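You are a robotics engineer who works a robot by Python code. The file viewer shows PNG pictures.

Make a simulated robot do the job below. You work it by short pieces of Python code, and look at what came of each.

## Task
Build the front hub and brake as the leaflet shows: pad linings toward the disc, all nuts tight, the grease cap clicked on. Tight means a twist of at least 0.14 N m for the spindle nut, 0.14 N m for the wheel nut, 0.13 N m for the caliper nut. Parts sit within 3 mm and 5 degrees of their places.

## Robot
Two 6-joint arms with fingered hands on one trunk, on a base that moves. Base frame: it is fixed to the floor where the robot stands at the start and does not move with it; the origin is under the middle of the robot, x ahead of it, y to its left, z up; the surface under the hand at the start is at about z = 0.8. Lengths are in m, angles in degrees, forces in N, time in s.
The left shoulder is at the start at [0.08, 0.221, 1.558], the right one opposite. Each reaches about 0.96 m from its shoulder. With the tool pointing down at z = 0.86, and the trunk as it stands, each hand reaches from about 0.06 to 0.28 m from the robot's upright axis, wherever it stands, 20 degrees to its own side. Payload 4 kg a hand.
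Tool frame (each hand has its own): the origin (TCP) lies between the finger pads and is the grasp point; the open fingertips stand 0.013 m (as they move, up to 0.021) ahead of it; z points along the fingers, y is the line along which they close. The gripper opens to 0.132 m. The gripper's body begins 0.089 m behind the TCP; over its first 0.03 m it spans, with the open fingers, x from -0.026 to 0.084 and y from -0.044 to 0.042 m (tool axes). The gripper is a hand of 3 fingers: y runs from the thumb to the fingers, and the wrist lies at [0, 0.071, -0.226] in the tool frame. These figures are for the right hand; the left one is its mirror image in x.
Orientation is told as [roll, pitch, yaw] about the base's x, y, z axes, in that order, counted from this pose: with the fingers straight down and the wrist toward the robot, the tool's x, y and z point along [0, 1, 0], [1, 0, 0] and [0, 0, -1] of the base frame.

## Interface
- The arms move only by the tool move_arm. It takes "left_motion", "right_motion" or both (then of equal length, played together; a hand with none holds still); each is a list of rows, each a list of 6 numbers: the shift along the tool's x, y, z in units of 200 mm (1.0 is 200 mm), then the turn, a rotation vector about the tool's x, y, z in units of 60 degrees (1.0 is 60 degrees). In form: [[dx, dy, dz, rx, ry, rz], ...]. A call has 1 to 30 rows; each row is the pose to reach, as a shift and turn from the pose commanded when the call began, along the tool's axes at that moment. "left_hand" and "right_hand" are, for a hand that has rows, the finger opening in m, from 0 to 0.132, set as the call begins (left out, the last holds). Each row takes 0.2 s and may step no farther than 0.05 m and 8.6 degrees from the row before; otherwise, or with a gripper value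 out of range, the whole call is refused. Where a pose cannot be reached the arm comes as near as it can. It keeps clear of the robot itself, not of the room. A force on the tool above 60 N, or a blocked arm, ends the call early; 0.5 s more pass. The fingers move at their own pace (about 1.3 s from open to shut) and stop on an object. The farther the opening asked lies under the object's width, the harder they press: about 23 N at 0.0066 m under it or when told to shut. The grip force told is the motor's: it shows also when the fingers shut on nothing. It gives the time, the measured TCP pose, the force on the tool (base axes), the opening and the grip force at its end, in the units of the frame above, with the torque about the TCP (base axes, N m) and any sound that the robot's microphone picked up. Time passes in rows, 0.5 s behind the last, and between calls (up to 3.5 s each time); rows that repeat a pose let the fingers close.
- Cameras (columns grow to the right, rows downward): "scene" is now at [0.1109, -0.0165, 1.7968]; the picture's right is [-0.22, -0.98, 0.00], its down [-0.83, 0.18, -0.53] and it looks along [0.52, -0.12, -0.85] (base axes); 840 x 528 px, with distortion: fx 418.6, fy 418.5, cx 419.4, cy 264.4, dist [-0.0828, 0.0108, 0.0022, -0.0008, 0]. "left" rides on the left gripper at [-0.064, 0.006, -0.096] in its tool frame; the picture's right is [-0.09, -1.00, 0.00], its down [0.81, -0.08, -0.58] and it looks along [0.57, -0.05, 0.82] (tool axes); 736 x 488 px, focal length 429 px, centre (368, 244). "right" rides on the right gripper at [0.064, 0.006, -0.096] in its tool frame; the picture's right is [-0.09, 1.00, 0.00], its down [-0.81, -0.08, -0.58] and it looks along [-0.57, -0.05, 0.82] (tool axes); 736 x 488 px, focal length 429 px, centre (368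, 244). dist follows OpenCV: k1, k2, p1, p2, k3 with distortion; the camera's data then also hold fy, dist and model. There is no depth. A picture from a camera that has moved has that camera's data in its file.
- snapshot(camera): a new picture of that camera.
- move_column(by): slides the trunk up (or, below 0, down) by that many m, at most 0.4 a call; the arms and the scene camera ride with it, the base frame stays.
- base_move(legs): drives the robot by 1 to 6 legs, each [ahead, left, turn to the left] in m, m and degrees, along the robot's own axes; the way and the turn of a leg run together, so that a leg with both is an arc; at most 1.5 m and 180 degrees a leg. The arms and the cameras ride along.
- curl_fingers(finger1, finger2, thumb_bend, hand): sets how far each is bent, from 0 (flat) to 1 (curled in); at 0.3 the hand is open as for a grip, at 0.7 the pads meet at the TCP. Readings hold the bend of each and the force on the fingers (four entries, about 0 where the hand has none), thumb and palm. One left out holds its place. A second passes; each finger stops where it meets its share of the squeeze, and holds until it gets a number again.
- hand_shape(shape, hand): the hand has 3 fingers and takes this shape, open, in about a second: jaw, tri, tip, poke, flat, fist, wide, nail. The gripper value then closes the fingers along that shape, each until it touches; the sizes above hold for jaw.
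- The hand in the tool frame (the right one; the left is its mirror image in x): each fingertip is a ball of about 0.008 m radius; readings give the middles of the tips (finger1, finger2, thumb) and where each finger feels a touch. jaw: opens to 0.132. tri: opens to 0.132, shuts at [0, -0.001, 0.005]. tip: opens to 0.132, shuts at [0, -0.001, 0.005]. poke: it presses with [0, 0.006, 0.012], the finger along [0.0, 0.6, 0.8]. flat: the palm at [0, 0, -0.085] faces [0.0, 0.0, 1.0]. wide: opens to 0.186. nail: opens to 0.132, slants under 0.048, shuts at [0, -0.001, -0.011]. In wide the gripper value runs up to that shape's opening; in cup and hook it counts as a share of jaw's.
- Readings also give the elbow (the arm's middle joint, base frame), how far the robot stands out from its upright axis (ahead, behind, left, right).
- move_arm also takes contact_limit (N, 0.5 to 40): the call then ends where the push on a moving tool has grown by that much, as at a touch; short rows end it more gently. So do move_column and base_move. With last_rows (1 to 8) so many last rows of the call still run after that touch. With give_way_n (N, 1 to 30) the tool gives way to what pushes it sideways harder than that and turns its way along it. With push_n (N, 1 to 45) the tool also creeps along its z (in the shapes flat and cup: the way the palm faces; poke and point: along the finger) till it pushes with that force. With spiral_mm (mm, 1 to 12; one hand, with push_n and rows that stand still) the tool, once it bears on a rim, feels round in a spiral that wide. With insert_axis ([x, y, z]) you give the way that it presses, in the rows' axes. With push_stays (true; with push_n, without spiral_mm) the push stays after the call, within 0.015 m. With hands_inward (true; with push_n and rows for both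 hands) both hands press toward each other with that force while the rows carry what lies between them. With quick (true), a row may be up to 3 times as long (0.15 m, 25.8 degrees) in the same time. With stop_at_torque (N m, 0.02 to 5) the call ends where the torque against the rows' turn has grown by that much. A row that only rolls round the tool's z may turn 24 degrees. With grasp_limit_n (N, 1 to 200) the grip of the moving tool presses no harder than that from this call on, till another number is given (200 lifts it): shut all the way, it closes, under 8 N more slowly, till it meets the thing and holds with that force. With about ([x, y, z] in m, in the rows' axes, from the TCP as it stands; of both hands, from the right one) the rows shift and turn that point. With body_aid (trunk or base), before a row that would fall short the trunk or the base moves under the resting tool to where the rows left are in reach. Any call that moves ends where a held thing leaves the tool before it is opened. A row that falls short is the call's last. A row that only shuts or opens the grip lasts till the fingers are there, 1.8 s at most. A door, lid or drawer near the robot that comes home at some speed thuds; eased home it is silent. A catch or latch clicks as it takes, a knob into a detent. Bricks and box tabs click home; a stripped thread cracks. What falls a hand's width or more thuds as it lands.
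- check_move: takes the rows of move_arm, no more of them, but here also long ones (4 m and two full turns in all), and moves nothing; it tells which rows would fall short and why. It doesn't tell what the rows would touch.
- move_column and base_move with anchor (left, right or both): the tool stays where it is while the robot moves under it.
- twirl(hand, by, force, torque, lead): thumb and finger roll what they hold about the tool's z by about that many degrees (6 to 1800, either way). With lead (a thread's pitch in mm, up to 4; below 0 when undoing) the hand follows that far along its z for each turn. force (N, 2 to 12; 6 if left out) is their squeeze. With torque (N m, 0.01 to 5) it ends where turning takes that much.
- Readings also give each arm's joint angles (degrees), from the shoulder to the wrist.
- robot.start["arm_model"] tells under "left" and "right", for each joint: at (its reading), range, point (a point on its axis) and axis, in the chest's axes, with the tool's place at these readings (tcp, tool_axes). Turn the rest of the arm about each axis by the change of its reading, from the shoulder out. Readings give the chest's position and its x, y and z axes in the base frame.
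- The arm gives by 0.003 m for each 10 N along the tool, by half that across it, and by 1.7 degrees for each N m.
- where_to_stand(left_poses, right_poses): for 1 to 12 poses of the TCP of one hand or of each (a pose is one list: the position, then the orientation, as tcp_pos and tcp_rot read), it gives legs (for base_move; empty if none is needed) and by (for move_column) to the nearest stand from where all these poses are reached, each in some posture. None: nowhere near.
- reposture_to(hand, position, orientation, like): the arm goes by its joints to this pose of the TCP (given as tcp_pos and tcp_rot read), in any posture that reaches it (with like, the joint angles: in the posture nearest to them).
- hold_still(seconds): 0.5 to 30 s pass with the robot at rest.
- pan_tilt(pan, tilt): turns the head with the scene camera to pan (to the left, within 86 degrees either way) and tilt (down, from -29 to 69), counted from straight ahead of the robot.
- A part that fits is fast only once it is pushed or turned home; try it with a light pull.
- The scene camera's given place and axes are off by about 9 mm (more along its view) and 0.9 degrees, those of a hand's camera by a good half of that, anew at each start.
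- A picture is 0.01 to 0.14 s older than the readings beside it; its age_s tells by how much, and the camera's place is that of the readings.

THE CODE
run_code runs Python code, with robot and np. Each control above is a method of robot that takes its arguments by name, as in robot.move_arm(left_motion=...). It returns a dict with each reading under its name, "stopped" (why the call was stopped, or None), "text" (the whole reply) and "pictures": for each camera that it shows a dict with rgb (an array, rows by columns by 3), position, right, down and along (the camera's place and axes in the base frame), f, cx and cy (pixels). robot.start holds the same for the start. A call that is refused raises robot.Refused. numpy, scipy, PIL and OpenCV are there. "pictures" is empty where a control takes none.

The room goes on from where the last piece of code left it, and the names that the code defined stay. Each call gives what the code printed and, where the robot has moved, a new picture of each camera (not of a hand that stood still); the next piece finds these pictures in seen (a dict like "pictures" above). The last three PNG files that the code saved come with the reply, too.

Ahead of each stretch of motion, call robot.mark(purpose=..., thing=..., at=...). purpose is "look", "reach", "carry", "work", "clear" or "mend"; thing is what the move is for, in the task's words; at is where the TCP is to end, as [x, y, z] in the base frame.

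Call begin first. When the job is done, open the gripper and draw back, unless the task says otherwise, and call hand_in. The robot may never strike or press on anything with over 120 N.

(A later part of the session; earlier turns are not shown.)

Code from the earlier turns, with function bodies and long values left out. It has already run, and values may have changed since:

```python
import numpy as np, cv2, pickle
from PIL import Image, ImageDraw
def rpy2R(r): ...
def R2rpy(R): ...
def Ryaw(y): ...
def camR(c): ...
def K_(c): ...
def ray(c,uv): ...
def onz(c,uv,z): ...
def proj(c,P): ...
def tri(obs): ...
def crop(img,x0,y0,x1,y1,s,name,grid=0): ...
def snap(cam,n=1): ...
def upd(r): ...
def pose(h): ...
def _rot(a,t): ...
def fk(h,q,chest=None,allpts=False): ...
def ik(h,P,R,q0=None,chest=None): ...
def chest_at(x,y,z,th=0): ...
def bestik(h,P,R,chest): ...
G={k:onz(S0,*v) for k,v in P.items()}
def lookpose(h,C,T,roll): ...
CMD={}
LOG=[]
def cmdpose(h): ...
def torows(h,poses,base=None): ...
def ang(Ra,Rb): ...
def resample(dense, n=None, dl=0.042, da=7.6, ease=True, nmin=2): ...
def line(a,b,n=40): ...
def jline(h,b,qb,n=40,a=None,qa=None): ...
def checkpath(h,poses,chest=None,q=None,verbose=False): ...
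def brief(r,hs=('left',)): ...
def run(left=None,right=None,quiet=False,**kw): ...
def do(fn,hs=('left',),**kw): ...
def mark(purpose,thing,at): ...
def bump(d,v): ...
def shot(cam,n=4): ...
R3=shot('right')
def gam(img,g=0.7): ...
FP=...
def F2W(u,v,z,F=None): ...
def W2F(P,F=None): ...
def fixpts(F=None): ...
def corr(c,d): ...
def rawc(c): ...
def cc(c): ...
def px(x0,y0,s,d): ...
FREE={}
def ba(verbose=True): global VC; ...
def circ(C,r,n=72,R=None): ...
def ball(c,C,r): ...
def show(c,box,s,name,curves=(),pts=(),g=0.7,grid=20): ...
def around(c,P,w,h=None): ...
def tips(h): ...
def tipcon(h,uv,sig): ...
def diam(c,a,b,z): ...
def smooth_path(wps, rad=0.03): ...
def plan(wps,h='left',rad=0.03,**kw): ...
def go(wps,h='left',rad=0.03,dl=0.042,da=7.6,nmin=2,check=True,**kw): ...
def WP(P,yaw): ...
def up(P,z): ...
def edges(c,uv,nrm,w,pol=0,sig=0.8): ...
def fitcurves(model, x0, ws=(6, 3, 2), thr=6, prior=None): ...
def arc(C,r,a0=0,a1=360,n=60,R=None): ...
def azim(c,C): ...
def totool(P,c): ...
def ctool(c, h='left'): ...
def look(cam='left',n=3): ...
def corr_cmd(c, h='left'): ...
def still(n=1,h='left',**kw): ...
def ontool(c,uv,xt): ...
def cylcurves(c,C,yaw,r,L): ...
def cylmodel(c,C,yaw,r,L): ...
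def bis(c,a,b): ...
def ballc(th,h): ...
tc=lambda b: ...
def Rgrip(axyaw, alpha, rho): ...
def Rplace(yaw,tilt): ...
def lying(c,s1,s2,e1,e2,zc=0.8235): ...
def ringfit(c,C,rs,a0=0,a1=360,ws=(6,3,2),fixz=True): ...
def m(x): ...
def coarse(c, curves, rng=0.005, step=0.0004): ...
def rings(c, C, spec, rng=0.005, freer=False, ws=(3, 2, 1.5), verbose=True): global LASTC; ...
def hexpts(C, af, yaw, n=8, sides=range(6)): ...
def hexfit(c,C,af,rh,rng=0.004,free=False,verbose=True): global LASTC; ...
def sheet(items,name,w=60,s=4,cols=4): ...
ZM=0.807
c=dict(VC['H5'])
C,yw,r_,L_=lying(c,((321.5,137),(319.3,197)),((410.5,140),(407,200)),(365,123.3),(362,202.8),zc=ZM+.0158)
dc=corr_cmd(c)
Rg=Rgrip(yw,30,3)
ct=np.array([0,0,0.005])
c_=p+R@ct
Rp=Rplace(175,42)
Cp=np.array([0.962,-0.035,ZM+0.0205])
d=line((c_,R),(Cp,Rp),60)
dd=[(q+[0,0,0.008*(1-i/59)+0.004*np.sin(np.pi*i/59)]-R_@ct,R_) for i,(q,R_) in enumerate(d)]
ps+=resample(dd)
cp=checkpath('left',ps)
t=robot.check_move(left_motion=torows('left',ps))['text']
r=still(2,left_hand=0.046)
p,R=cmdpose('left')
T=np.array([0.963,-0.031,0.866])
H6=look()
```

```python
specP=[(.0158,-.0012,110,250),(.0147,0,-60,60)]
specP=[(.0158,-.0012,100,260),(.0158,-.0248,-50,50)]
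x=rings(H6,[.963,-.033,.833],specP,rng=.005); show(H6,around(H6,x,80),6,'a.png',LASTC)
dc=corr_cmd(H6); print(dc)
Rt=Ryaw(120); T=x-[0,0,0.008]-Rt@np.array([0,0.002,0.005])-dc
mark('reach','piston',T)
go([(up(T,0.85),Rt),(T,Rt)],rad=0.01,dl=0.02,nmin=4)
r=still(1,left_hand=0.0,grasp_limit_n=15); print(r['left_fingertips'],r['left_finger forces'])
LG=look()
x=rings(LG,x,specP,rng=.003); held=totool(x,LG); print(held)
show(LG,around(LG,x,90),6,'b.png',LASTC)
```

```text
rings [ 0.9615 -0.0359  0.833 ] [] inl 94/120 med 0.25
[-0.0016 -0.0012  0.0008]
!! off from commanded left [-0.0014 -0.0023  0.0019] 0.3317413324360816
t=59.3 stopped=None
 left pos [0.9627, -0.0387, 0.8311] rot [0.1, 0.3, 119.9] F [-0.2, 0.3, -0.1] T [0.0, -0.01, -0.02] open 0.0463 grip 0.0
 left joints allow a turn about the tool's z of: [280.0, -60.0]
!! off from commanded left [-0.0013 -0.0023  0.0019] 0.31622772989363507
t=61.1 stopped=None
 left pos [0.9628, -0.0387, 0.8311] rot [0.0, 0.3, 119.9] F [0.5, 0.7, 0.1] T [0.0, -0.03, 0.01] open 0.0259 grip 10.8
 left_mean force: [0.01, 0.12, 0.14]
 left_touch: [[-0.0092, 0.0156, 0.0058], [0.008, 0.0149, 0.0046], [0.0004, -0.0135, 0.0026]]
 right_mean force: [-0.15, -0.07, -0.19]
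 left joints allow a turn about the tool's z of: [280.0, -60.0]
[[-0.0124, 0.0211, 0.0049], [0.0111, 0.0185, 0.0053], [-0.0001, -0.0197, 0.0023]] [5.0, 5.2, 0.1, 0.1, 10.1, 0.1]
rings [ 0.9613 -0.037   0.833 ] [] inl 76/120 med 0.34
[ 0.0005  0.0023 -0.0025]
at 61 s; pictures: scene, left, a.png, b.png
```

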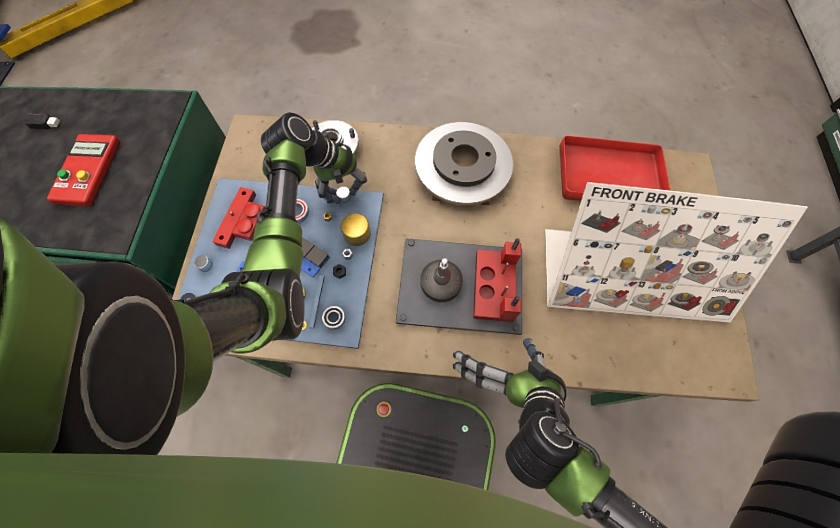

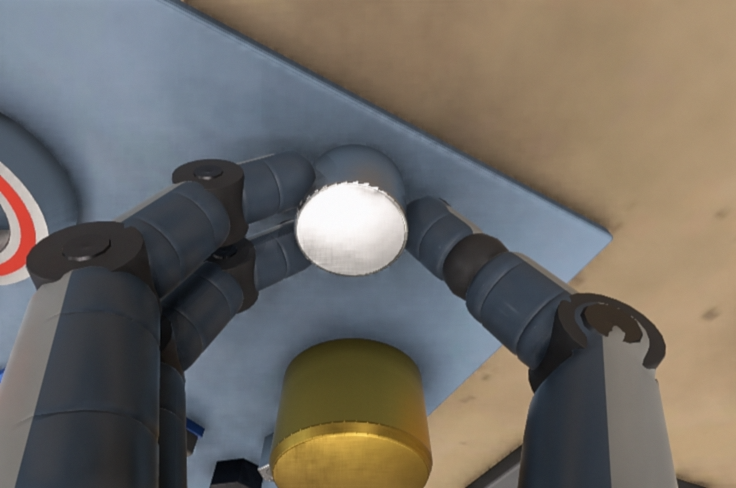

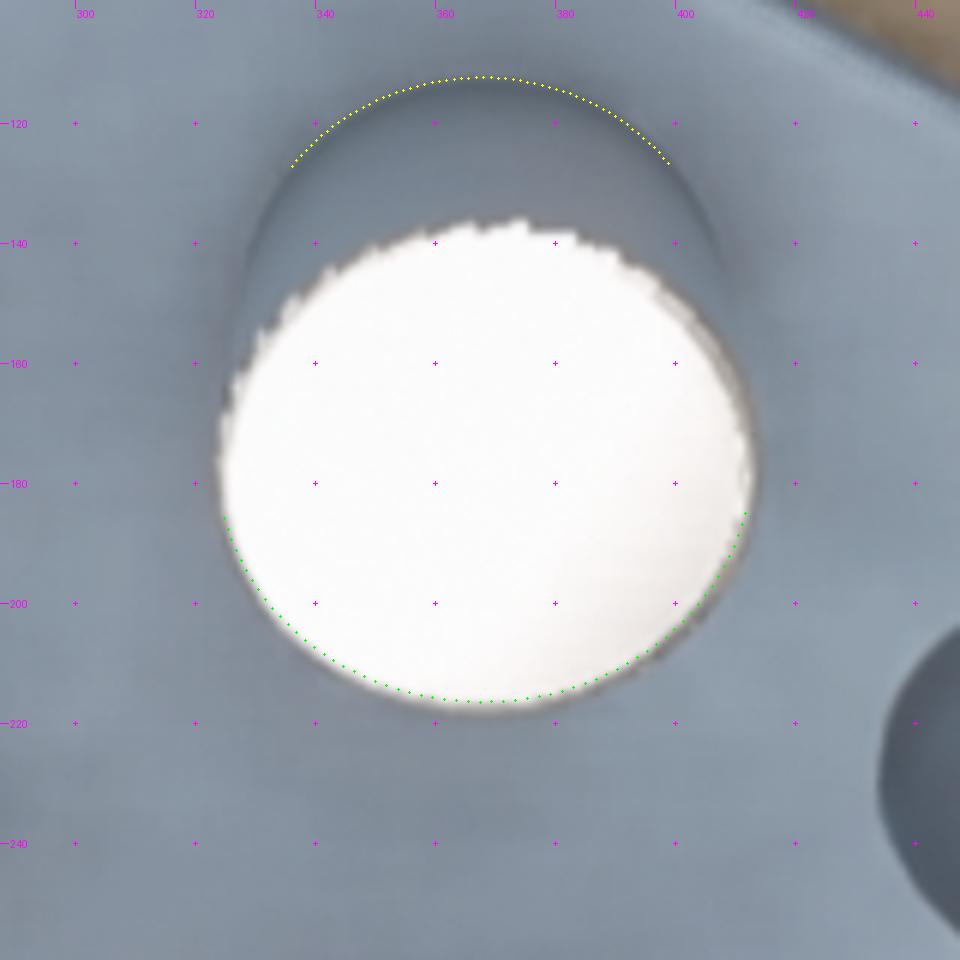

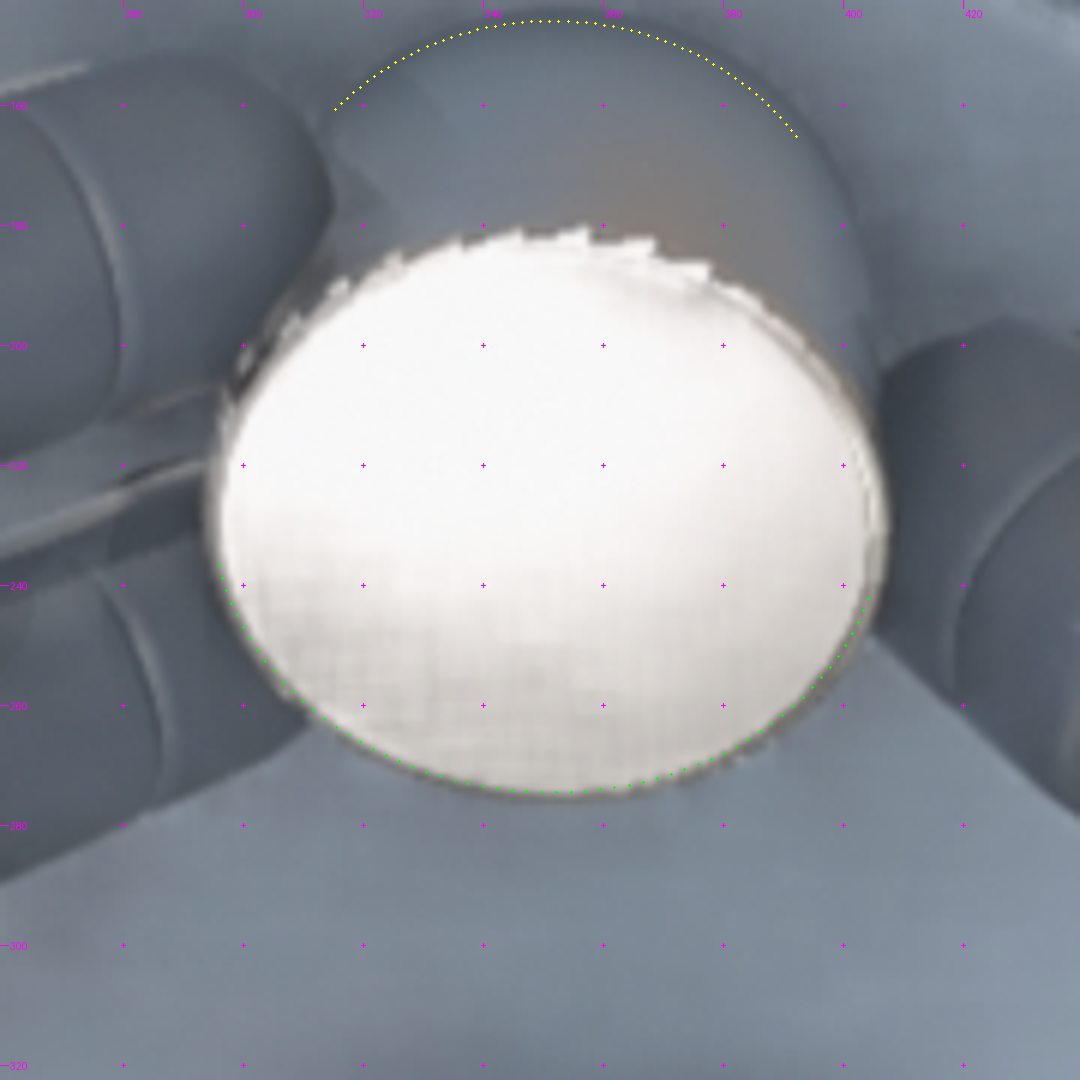

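```python
def sync(c,h='left'): CMD[h]=ctool(c,h)
sync(LG)
PF=F2W(FP['ou'],FP['ov'],FP['zk']); PN=F2W(-FP['ou'],FP['ov'],FP['zk'])
T=up(PF-Ryaw(68)@held,0.834+0.012+0.026-0.0025)
mark('carry','piston',up(T,0.85))
p=cmdpose('left')[0]
go([WP(up(p,0.90),116),WP([0.90,-0.22,0.975],92),WP(up(T,0.965),70),WP(T,68)],rad=0.05)
c=look(); H1=c; RH=look('right')
p,R=ctool(c); pc=p+R@held
show(c,(200,50,520,330),4.5,'a.png',[circ(pc,.0147),circ(pc-[0,0,.025],.016),circ(PF,.016),circ(PN,.016)])
show(RH,(160,100,400,320),5,'b.png',[circ(pc,.0147),circ(pc-[0,0,.025],.016),circ(PF,.016),circ(PN,.016)])
```

```text
t=63.2 stopped=stopped in row 9 (left hand): the held thing left the tool; the commanded pose is now the measured one
 left pos [0.9071, -0.2022, 0.9641] rot [0.0, -0.4, 94.5] F [0.1, -0.1, -0.1] T [-0.03, 0.02, 0.0] open 0.0049 grip 0.1
 left joints allow a turn about the tool's z of: [20.0, -60.0]
 heard: thud
 stopped in row 9 (left hand): the held thing left the tool; the commanded pose is now the measured one
at 65 s; pictures: scene, left, a.png, b.png
```

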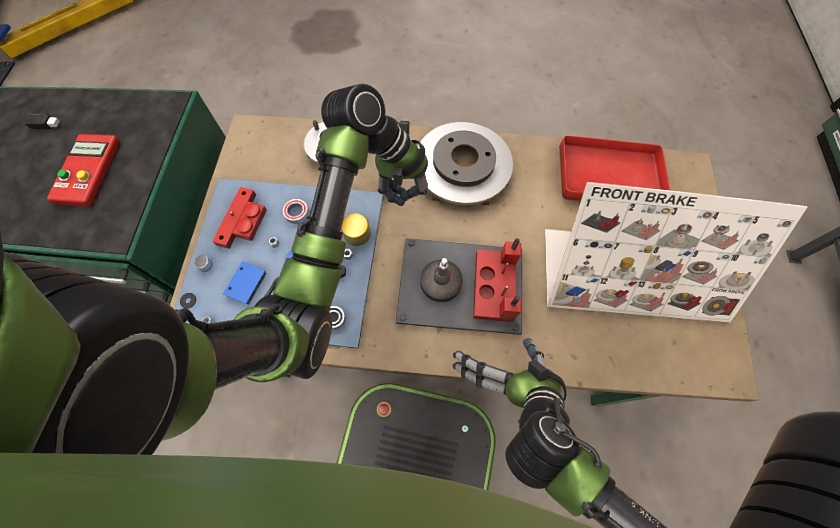

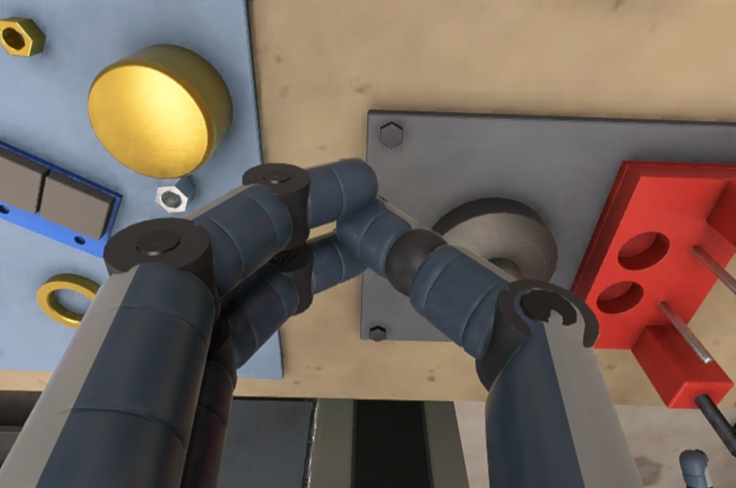

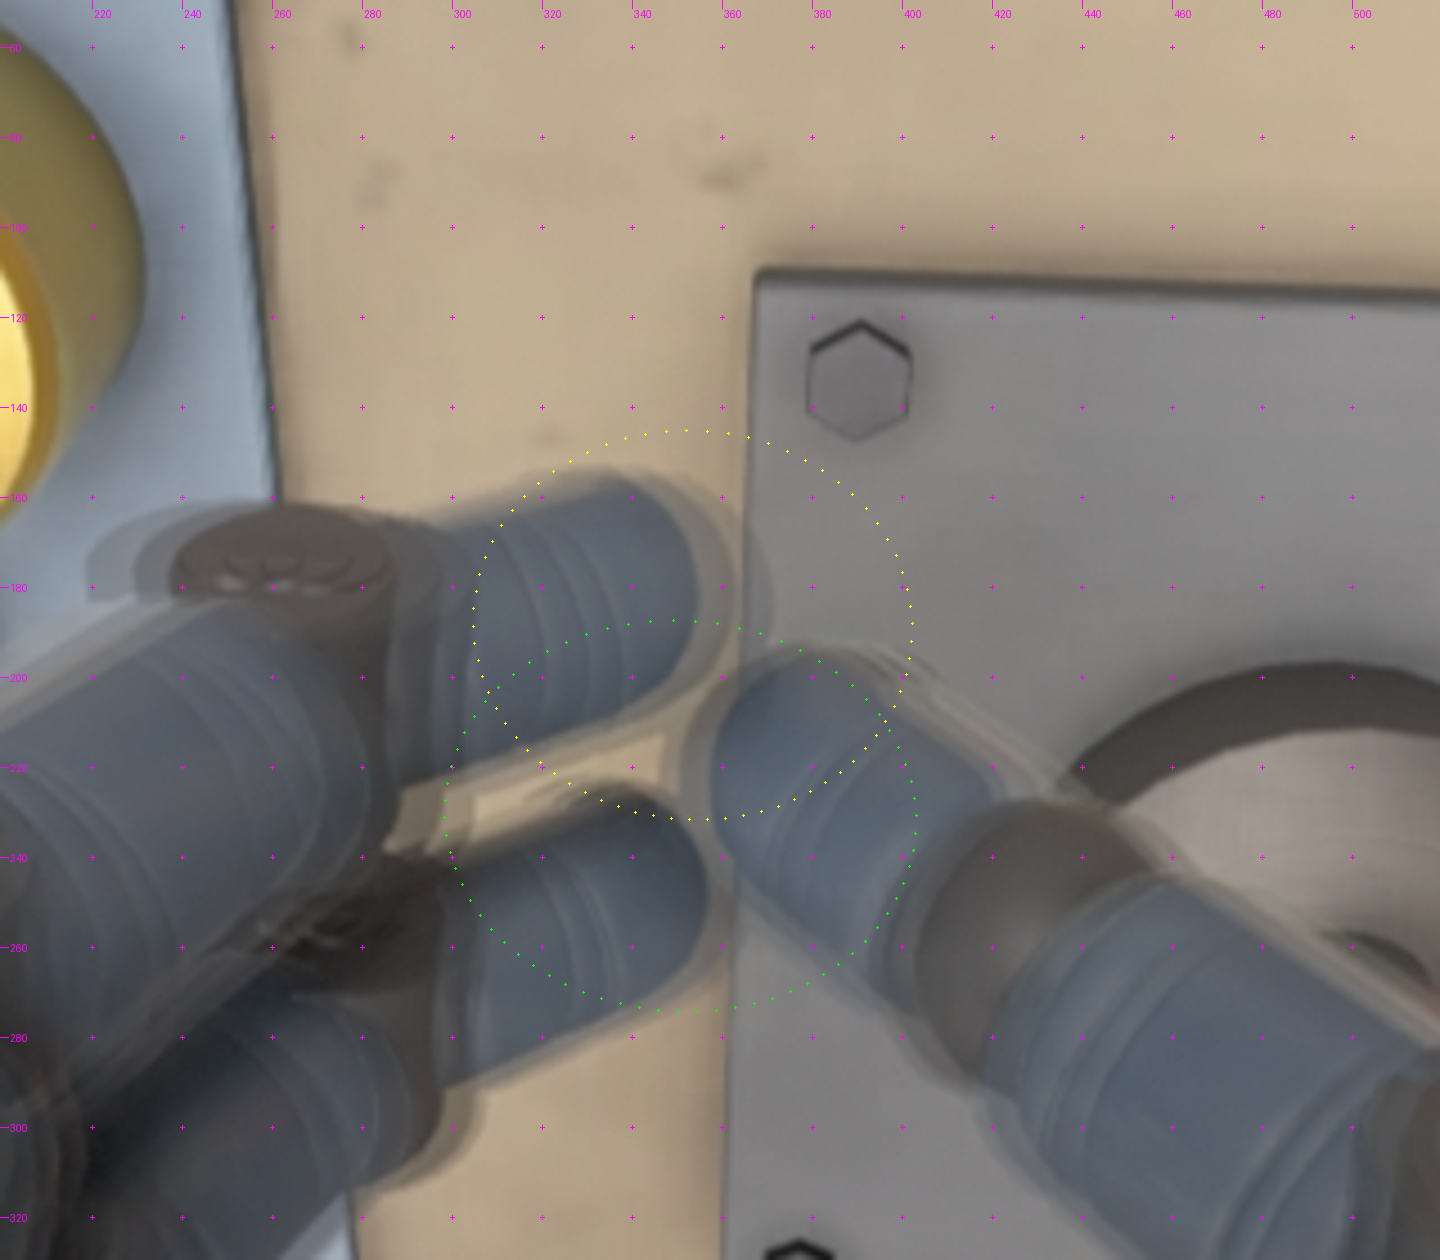

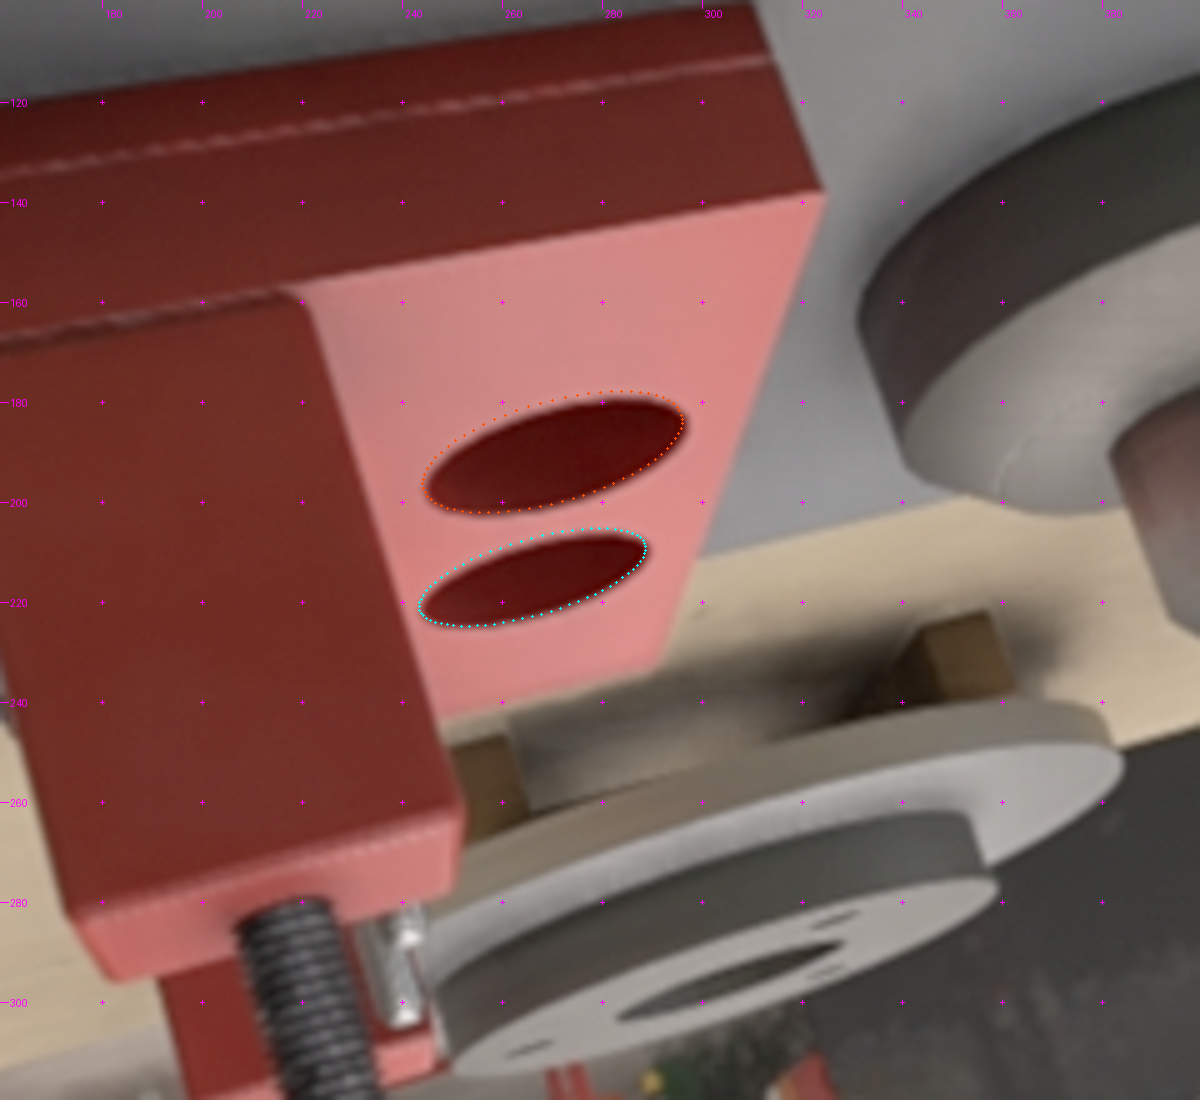

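```python
S8=look('scene',4); RH=look('right',4)
crop(gam(S8['rgb']),290,100,470,290,7,'a.png',10)
crop(gam(RH['rgb'])[::-1,::-1],60,180,440,460,4,'b.png',0)
print(LOG[-1]['text'])
```

```text
time: 63.2
left_tcp_pos: [0.9071, -0.2022, 0.9641]
left_tcp_rot: [0.0, -0.4, 94.5]
left_force: [0.1, -0.1, -0.1]
left_ft_torque: [-0.03, 0.02, 0.0]
left_opening: 0.0049
left_grip_force: 0.1
left_shape: tip
left_bend: [0.68, 0.7, 0.69]
left_finger forces: [0.1, 0.0, 0.0, 0.0, 0.0, 0.0]
left_fingertips: [[-0.0123, 0.011, 0.0049], [0.0122, 0.0094, 0.0045], [0.0006, -0.0102, 0.0043]]
left_joint angles: [-2.0, 10.8, 0.0, 101.4, 40.6, -103.0, 109.2]
left_elbow: [0.5701, -0.1213, 1.0968]
right_tcp_pos: [0.655, -0.435, 0.9148]
right_tcp_rot: [-44.7, -15.8, 119.3]
right_force: [-0.3, -0.2, 0.9]
right_ft_torque: [0.01, -0.03, 0.03]
right_opening: 0.132
right_grip_force: 0.0
right_shape: jaw
right_bend: [0.3, 0.3, 0.3]
right_finger forces: [0.1, 0.0, 0.0, 0.0, 0.0, 0.0]
right_fingertips: [[0.0117, 0.0734, 0.0045], [-0.0114, 0.0741, 0.005], [-0.0003, -0.075, 0.004]]
right_joint angles: [-61.0, -48.1, 0.0, 129.1, -46.2, -71.5, -24.1]
right_elbow: [0.34, -0.7824, 1.1819]
left joints allow a turn about the tool's z of: [20.0, -60.0]
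trunk travel left (down, up): [-0.711, 0.129]
robot x, y, heading: [0.3823, -0.3408, 0.2]
stands out: [0.614, 0.29, 0.295, 0.524]
chest position: [0.3848, -0.3407, 1.4586]
chest axes: [[1.0, 0.0046, -0.0013], [-0.0046, 1.0, 0.0002], [0.0013, -0.0002, 1.0]]
head pan, tilt: [12.0, 67.9]
heard: thud
stopped in row 9 (left hand): the held thing left the tool; the commanded pose is now the measured one
at 65 s; pictures: a.png, b.png
```

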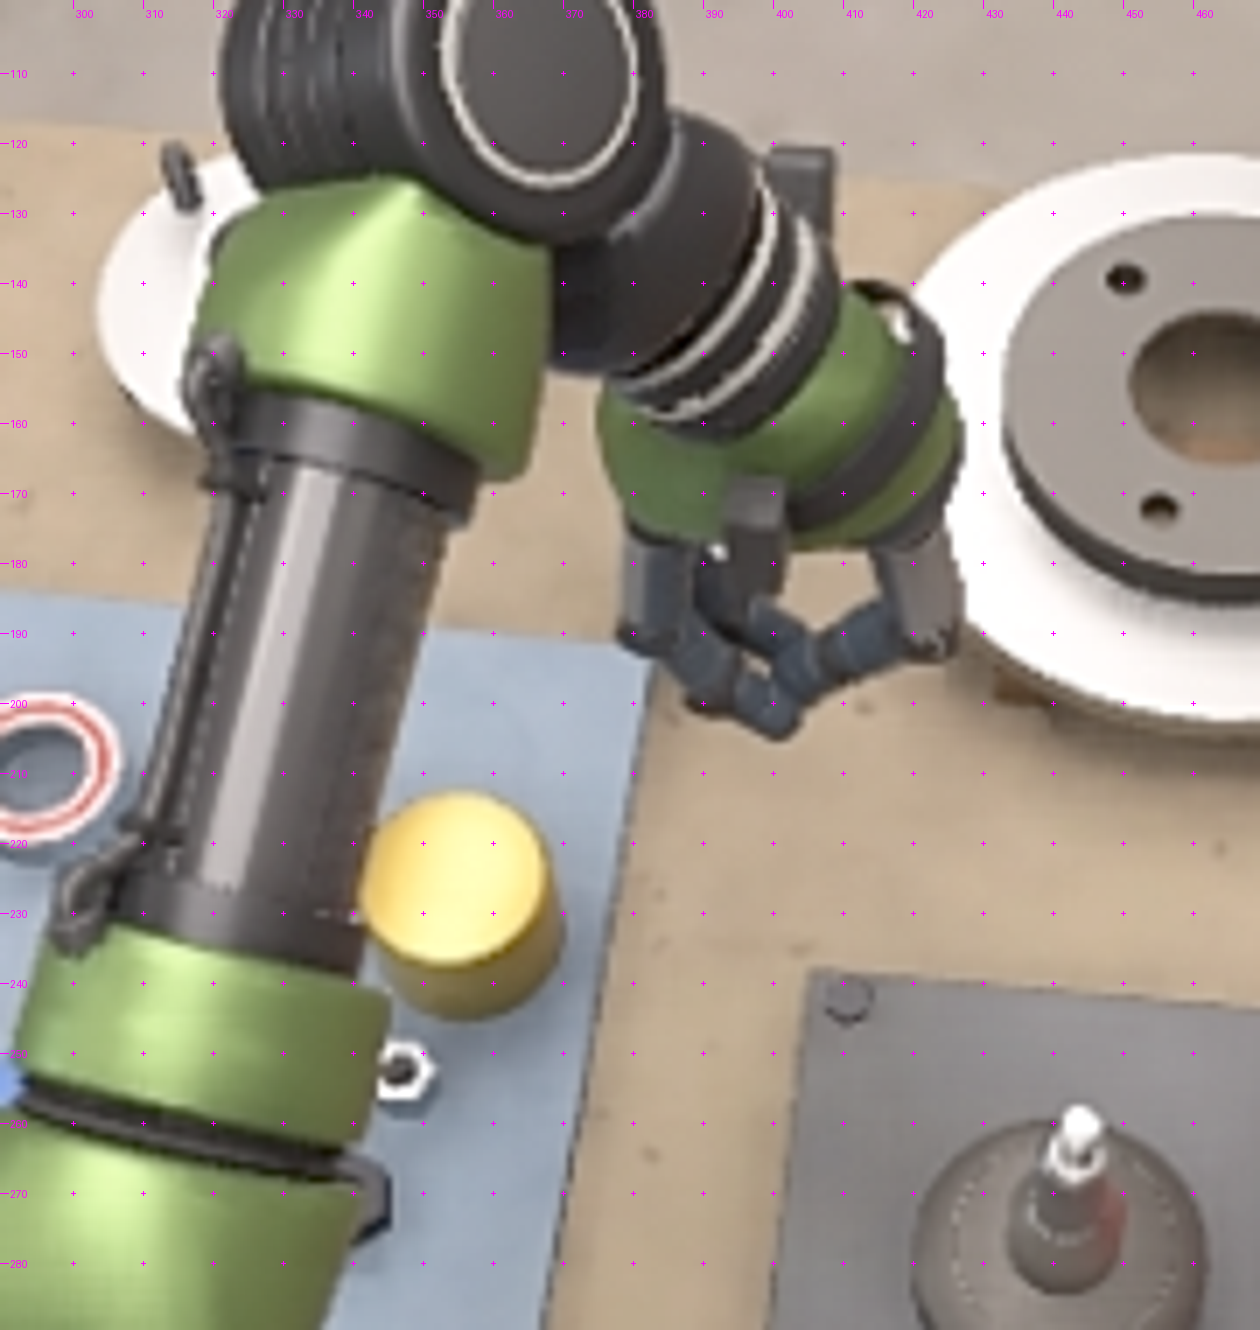

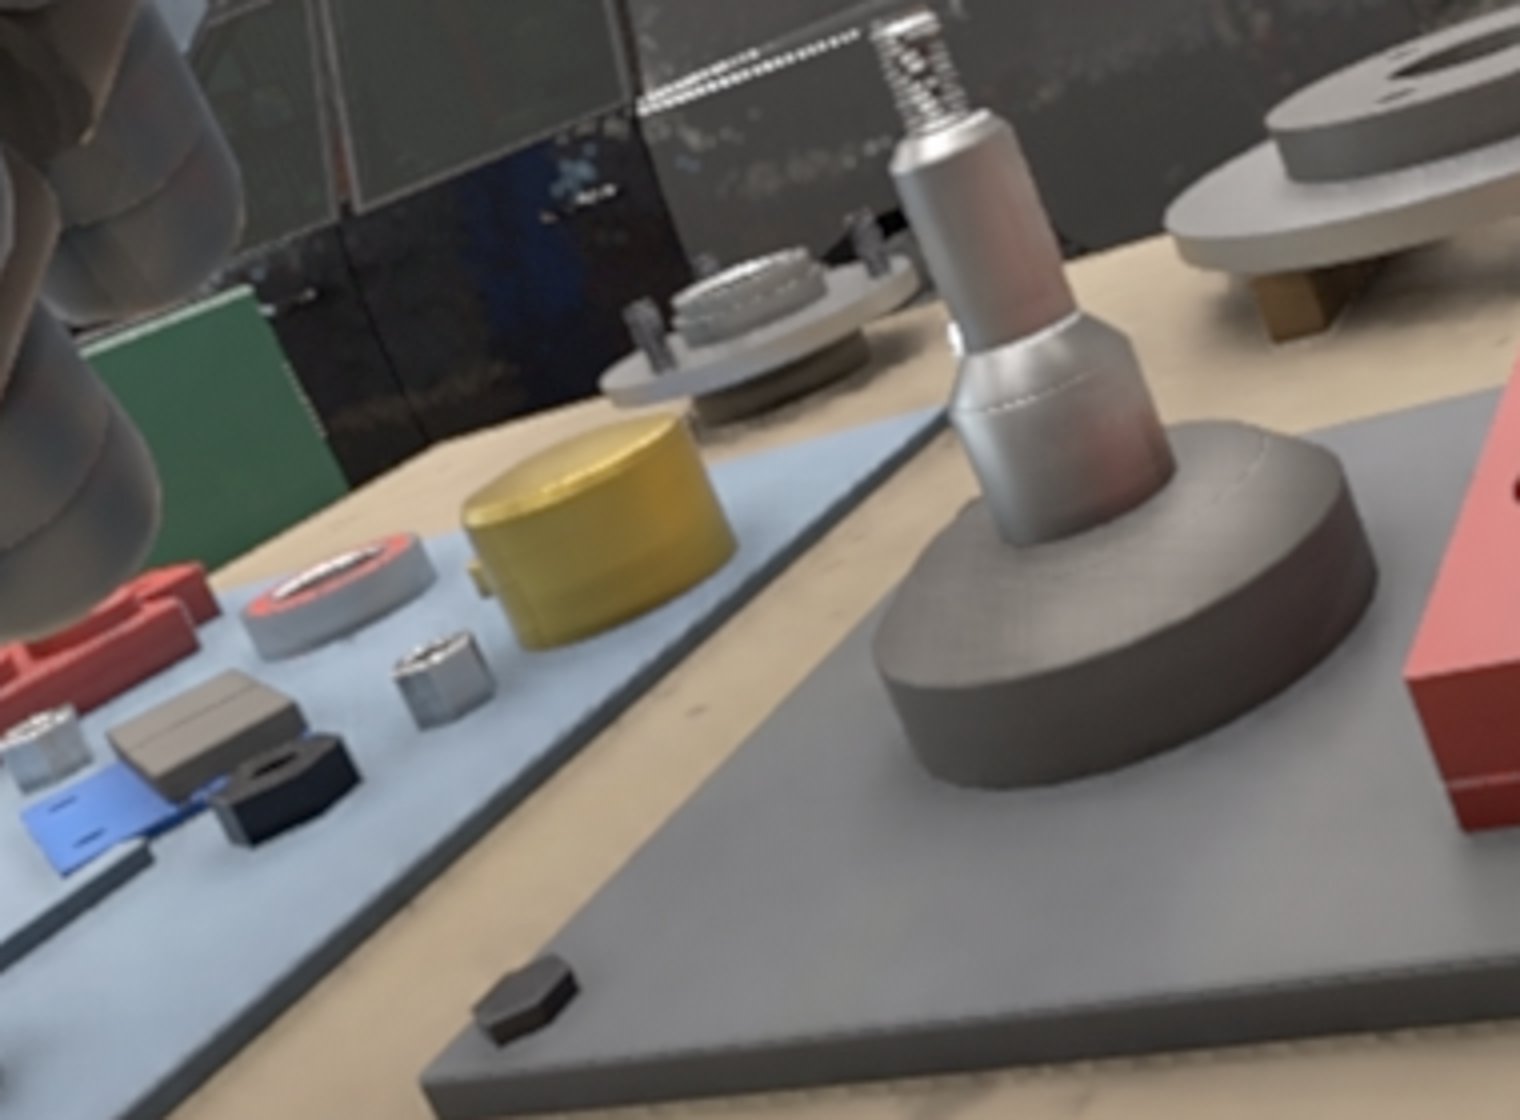

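```python
for z in (0.81,0.82,0.83): print(onz(RH,(436.3,222.5),z),proj(S8,onz(RH,(436.3,222.5),z)))
a=np.array(crop(gam(RH['rgb']),410,195,470,250,10,None)); b=np.array(crop(gam(R3['rgb']),410,195,470,250,10,None))
Image.fromarray(np.hstack([a,b])).save('a.png')
```

```text
[ 1.0784 -0.0736  0.81  ] [371.9836 161.4378]
[ 1.0368 -0.1069  0.82  ] [380.0465 175.1723]
[ 0.9951 -0.1401  0.83  ] [388.591  189.7382]
at 65 s; pictures: a.png
```

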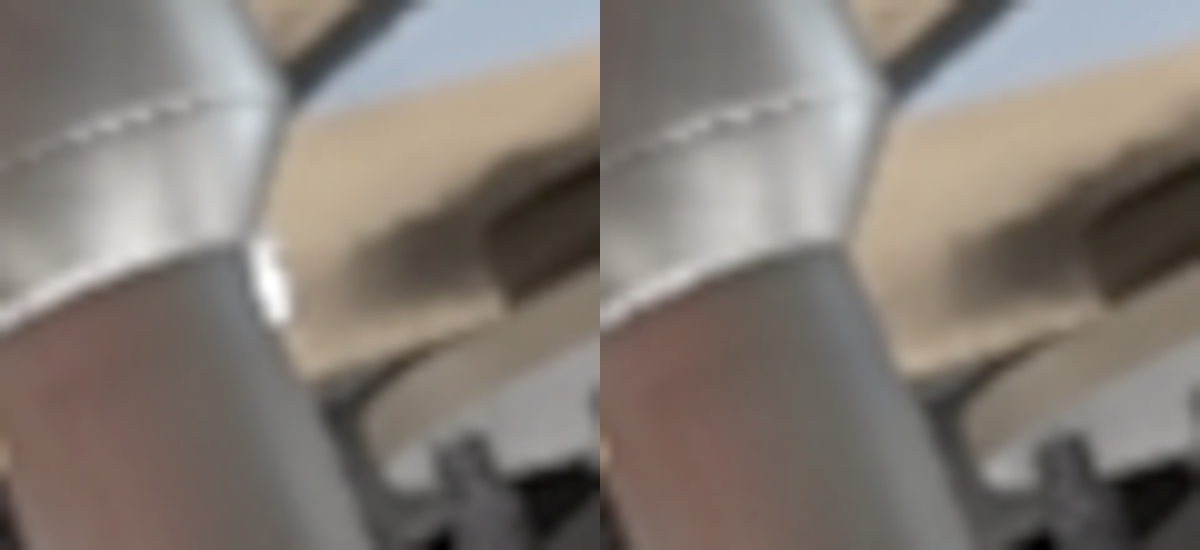

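```python
CMD.clear()
T=np.array([1.03,-0.125,0.895])
mark('mend','piston',T)
go([WP(T,118)],left_hand=0.052)
H7=look(); S9=look('scene')
```

```text
!! off from commanded left [ 0.      0.002  -0.0023] 0.33158346142615
t=66.5 stopped=None
 left pos [1.03, -0.123, 0.8927] rot [0.3, 0.1, 118.1] F [0.3, -0.3, 0.1] T [0.0, -0.01, -0.02] open 0.0521 grip 0.0
 left joints allow a turn about the tool's z of: [290.0, -50.0]
at 67 s; pictures: scene, left
```

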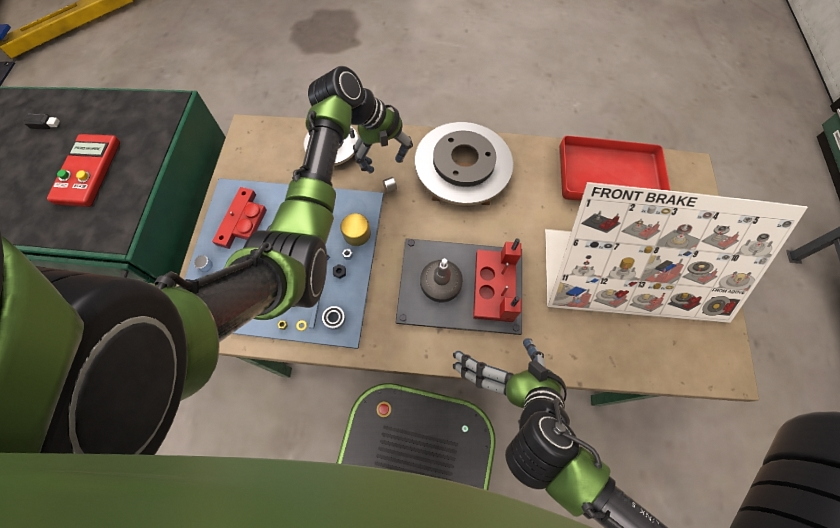

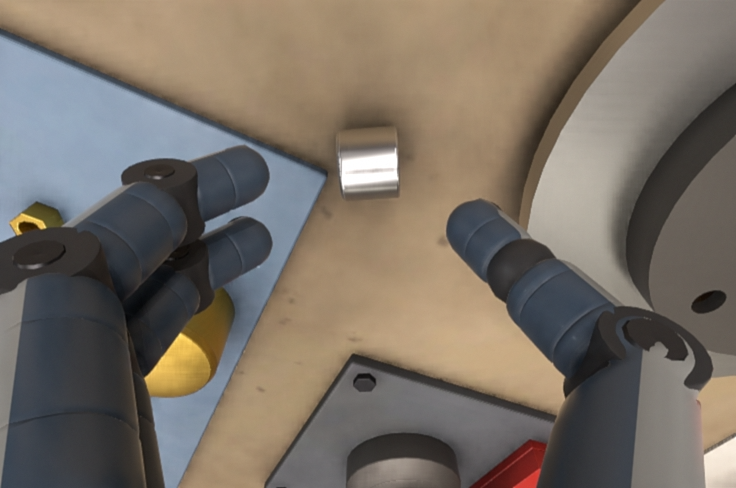

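```python
sync(H7)
crop(gam(H7['rgb']),320,112,420,212,10,'a.png',10)
for P in ([.955,-.035,.826],[.955,-.085,.826],[.95,-.16,.82]):
  for yaw in (120,135,150,165):
    R=Rplace(yaw,42); o=ik('left',np.array(P),R,[25,25,0,70,45,-90,110])
    print(P,yaw,np.round(o[0]),round(o[1],1),'cam corner',np.array(P)+R@[-.084,0,-.089])
R=Rgrip(-58,30,0); print(ik('left',np.array([1.013,-.135,.822]),R,[5,30,0,50,35,-95,50]),R[:,2])
```

```text
[0.955, -0.035, 0.826] 120 [ 20.  48.   0.  12.  46. -85. 100.] 41.5 cam corner [1.0606 0.026  0.8359]
[0.955, -0.035, 0.826] 135 [ 23.  46.   0.  12.  52. -79. 107.] 27.0 cam corner [1.0413 0.0513 0.8359]
[0.955, -0.035, 0.826] 150 [ 26.  45.   0.  12.  58. -73. 114.] 9.4 cam corner [1.016  0.0706 0.8359]
[0.955, -0.035, 0.826] 165 [ 28.  31.   0.  36.  59. -71. 130.] 0.0 cam corner [0.9866 0.0828 0.8359]
[0.955, -0.085, 0.826] 120 [ 16.  47.   0.  12.  48. -84. 103.] 33.3 cam corner [ 1.0606 -0.024   0.8359]
[0.955, -0.085, 0.826] 135 [ 19.  46.   0.  12.  54. -78. 110.] 17.7 cam corner [1.0413 0.0013 0.8359]
[0.955, -0.085, 0.826] 150 [ 21.  41.   0.  18.  59. -73. 119.] 0.0 cam corner [1.016  0.0206 0.8359]
[0.955, -0.085, 0.826] 165 [ 23.  25.   0.  46.  59. -69. 136.] 0.0 cam corner [0.9866 0.0328 0.8359]
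[0.95, -0.16, 0.82] 120 [  9.  46.   0.  12.  52. -80. 106.] 24.7 cam corner [ 1.0556 -0.099   0.8299]
[0.95, -0.16, 0.82] 135 [ 12.  44.   0.  12.  58. -74. 113.] 7.6 cam corner [ 1.0363 -0.0737  0.8299]
[0.95, -0.16, 0.82] 150 [ 14.  30.   0.  38.  59. -72. 130.] 0.0 cam corner [ 1.011  -0.0544  0.8299]
[0.95, -0.16, 0.82] 165 [ 15.  19.   0.  55.  59. -64. 143.] 0.0 cam corner [ 0.9816 -0.0422  0.8299]
(array([ 11.8115,  42.3063,   0.    ,  20.3717,  35.6717, -96.7831,   1.9496]), np.float64(1.988781065923757e-09), np.float64(18.21691156348669)) [ 0.265 -0.424 -0.866]
at 67 s; pictures: a.png
```

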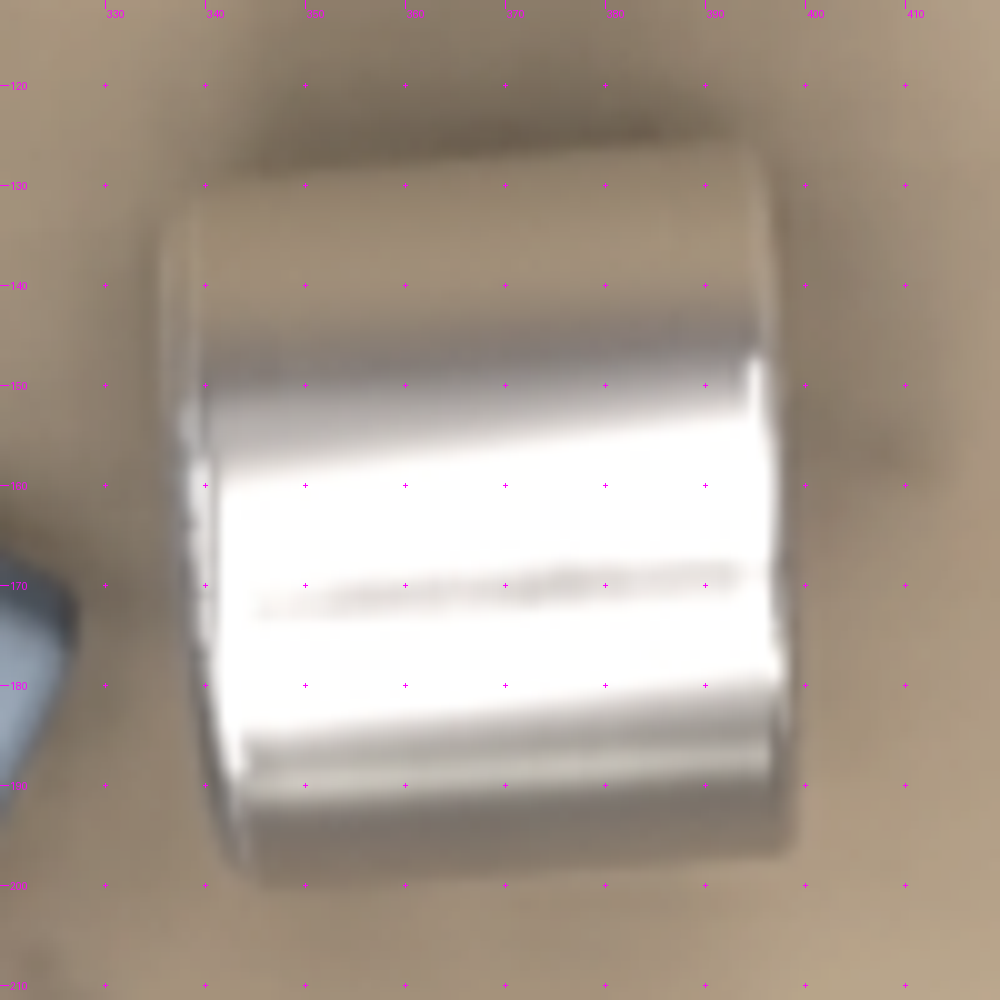

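```python
ZT=0.8003
C,yw,r_,L_=lying(H7,((345,129.3),(390,126)),((347,200.3),(394,197.4)),(337.3,165),(398,162),zc=ZT+.016); print(C,yw,r_,L_)
Rg=Rgrip(yw-180,30,0); T=C+[0,0,0.0008]-Rg@np.array([0,0,0.005]); Ph=T-Rg[:,2]*0.035
qb=ik('left',Ph,Rg,[11,40,0,25,35,-97,2])[0]
d=jline('left',(Ph,Rg),qb); l=line(cmdpose('left'),(Ph,Rg))
ps=resample([(l_[0]+[0,0,0.008*np.sin(np.pi*i/39)],d_[1]) for i,(l_,d_) in enumerate(zip(l,d))])
cp=checkpath('left',ps); t=robot.check_move(left_motion=torows('left',ps))['text']; print(cp,t)
assert cp['err']<1 and t.startswith('every')
mark('mend','piston',Ph)
run(left=ps)
H8=look(); sync(H8)
show(H8,around(H8,C,62),9,'a.png',cylcurves(H8,C,yw,.016,.026),grid=10)
```

```text
[ 1.0178 -0.135   0.8163] 127.19683669345802 0.015858219232226148 0.025563703532284154
{'err': np.float64(0.0), 'margin': np.float64(8.2), 'jump': np.float64(9.5), 'elbow': 47, 'q': array([  14.,   31.,    0.,   47.,   39., -107.,   14.])} every row is in reach
left fingertips at the last pose, as now bent (base frame): [[1.041, -0.108, 0.854], [1.029, -0.091, 0.842], [0.98, -0.141, 0.849]]
t=69.5 stopped=None
 left pos [1.0065, -0.1195, 0.8528] rot [-30.0, -0.3, 37.4] F [0.3, 0.0, 0.4] T [0.01, -0.01, -0.01] open 0.0521 grip 0.1
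 left joints allow a turn about the tool's z of: [200.0, -150.0]
at 70 s; pictures: scene, left, a.png
```

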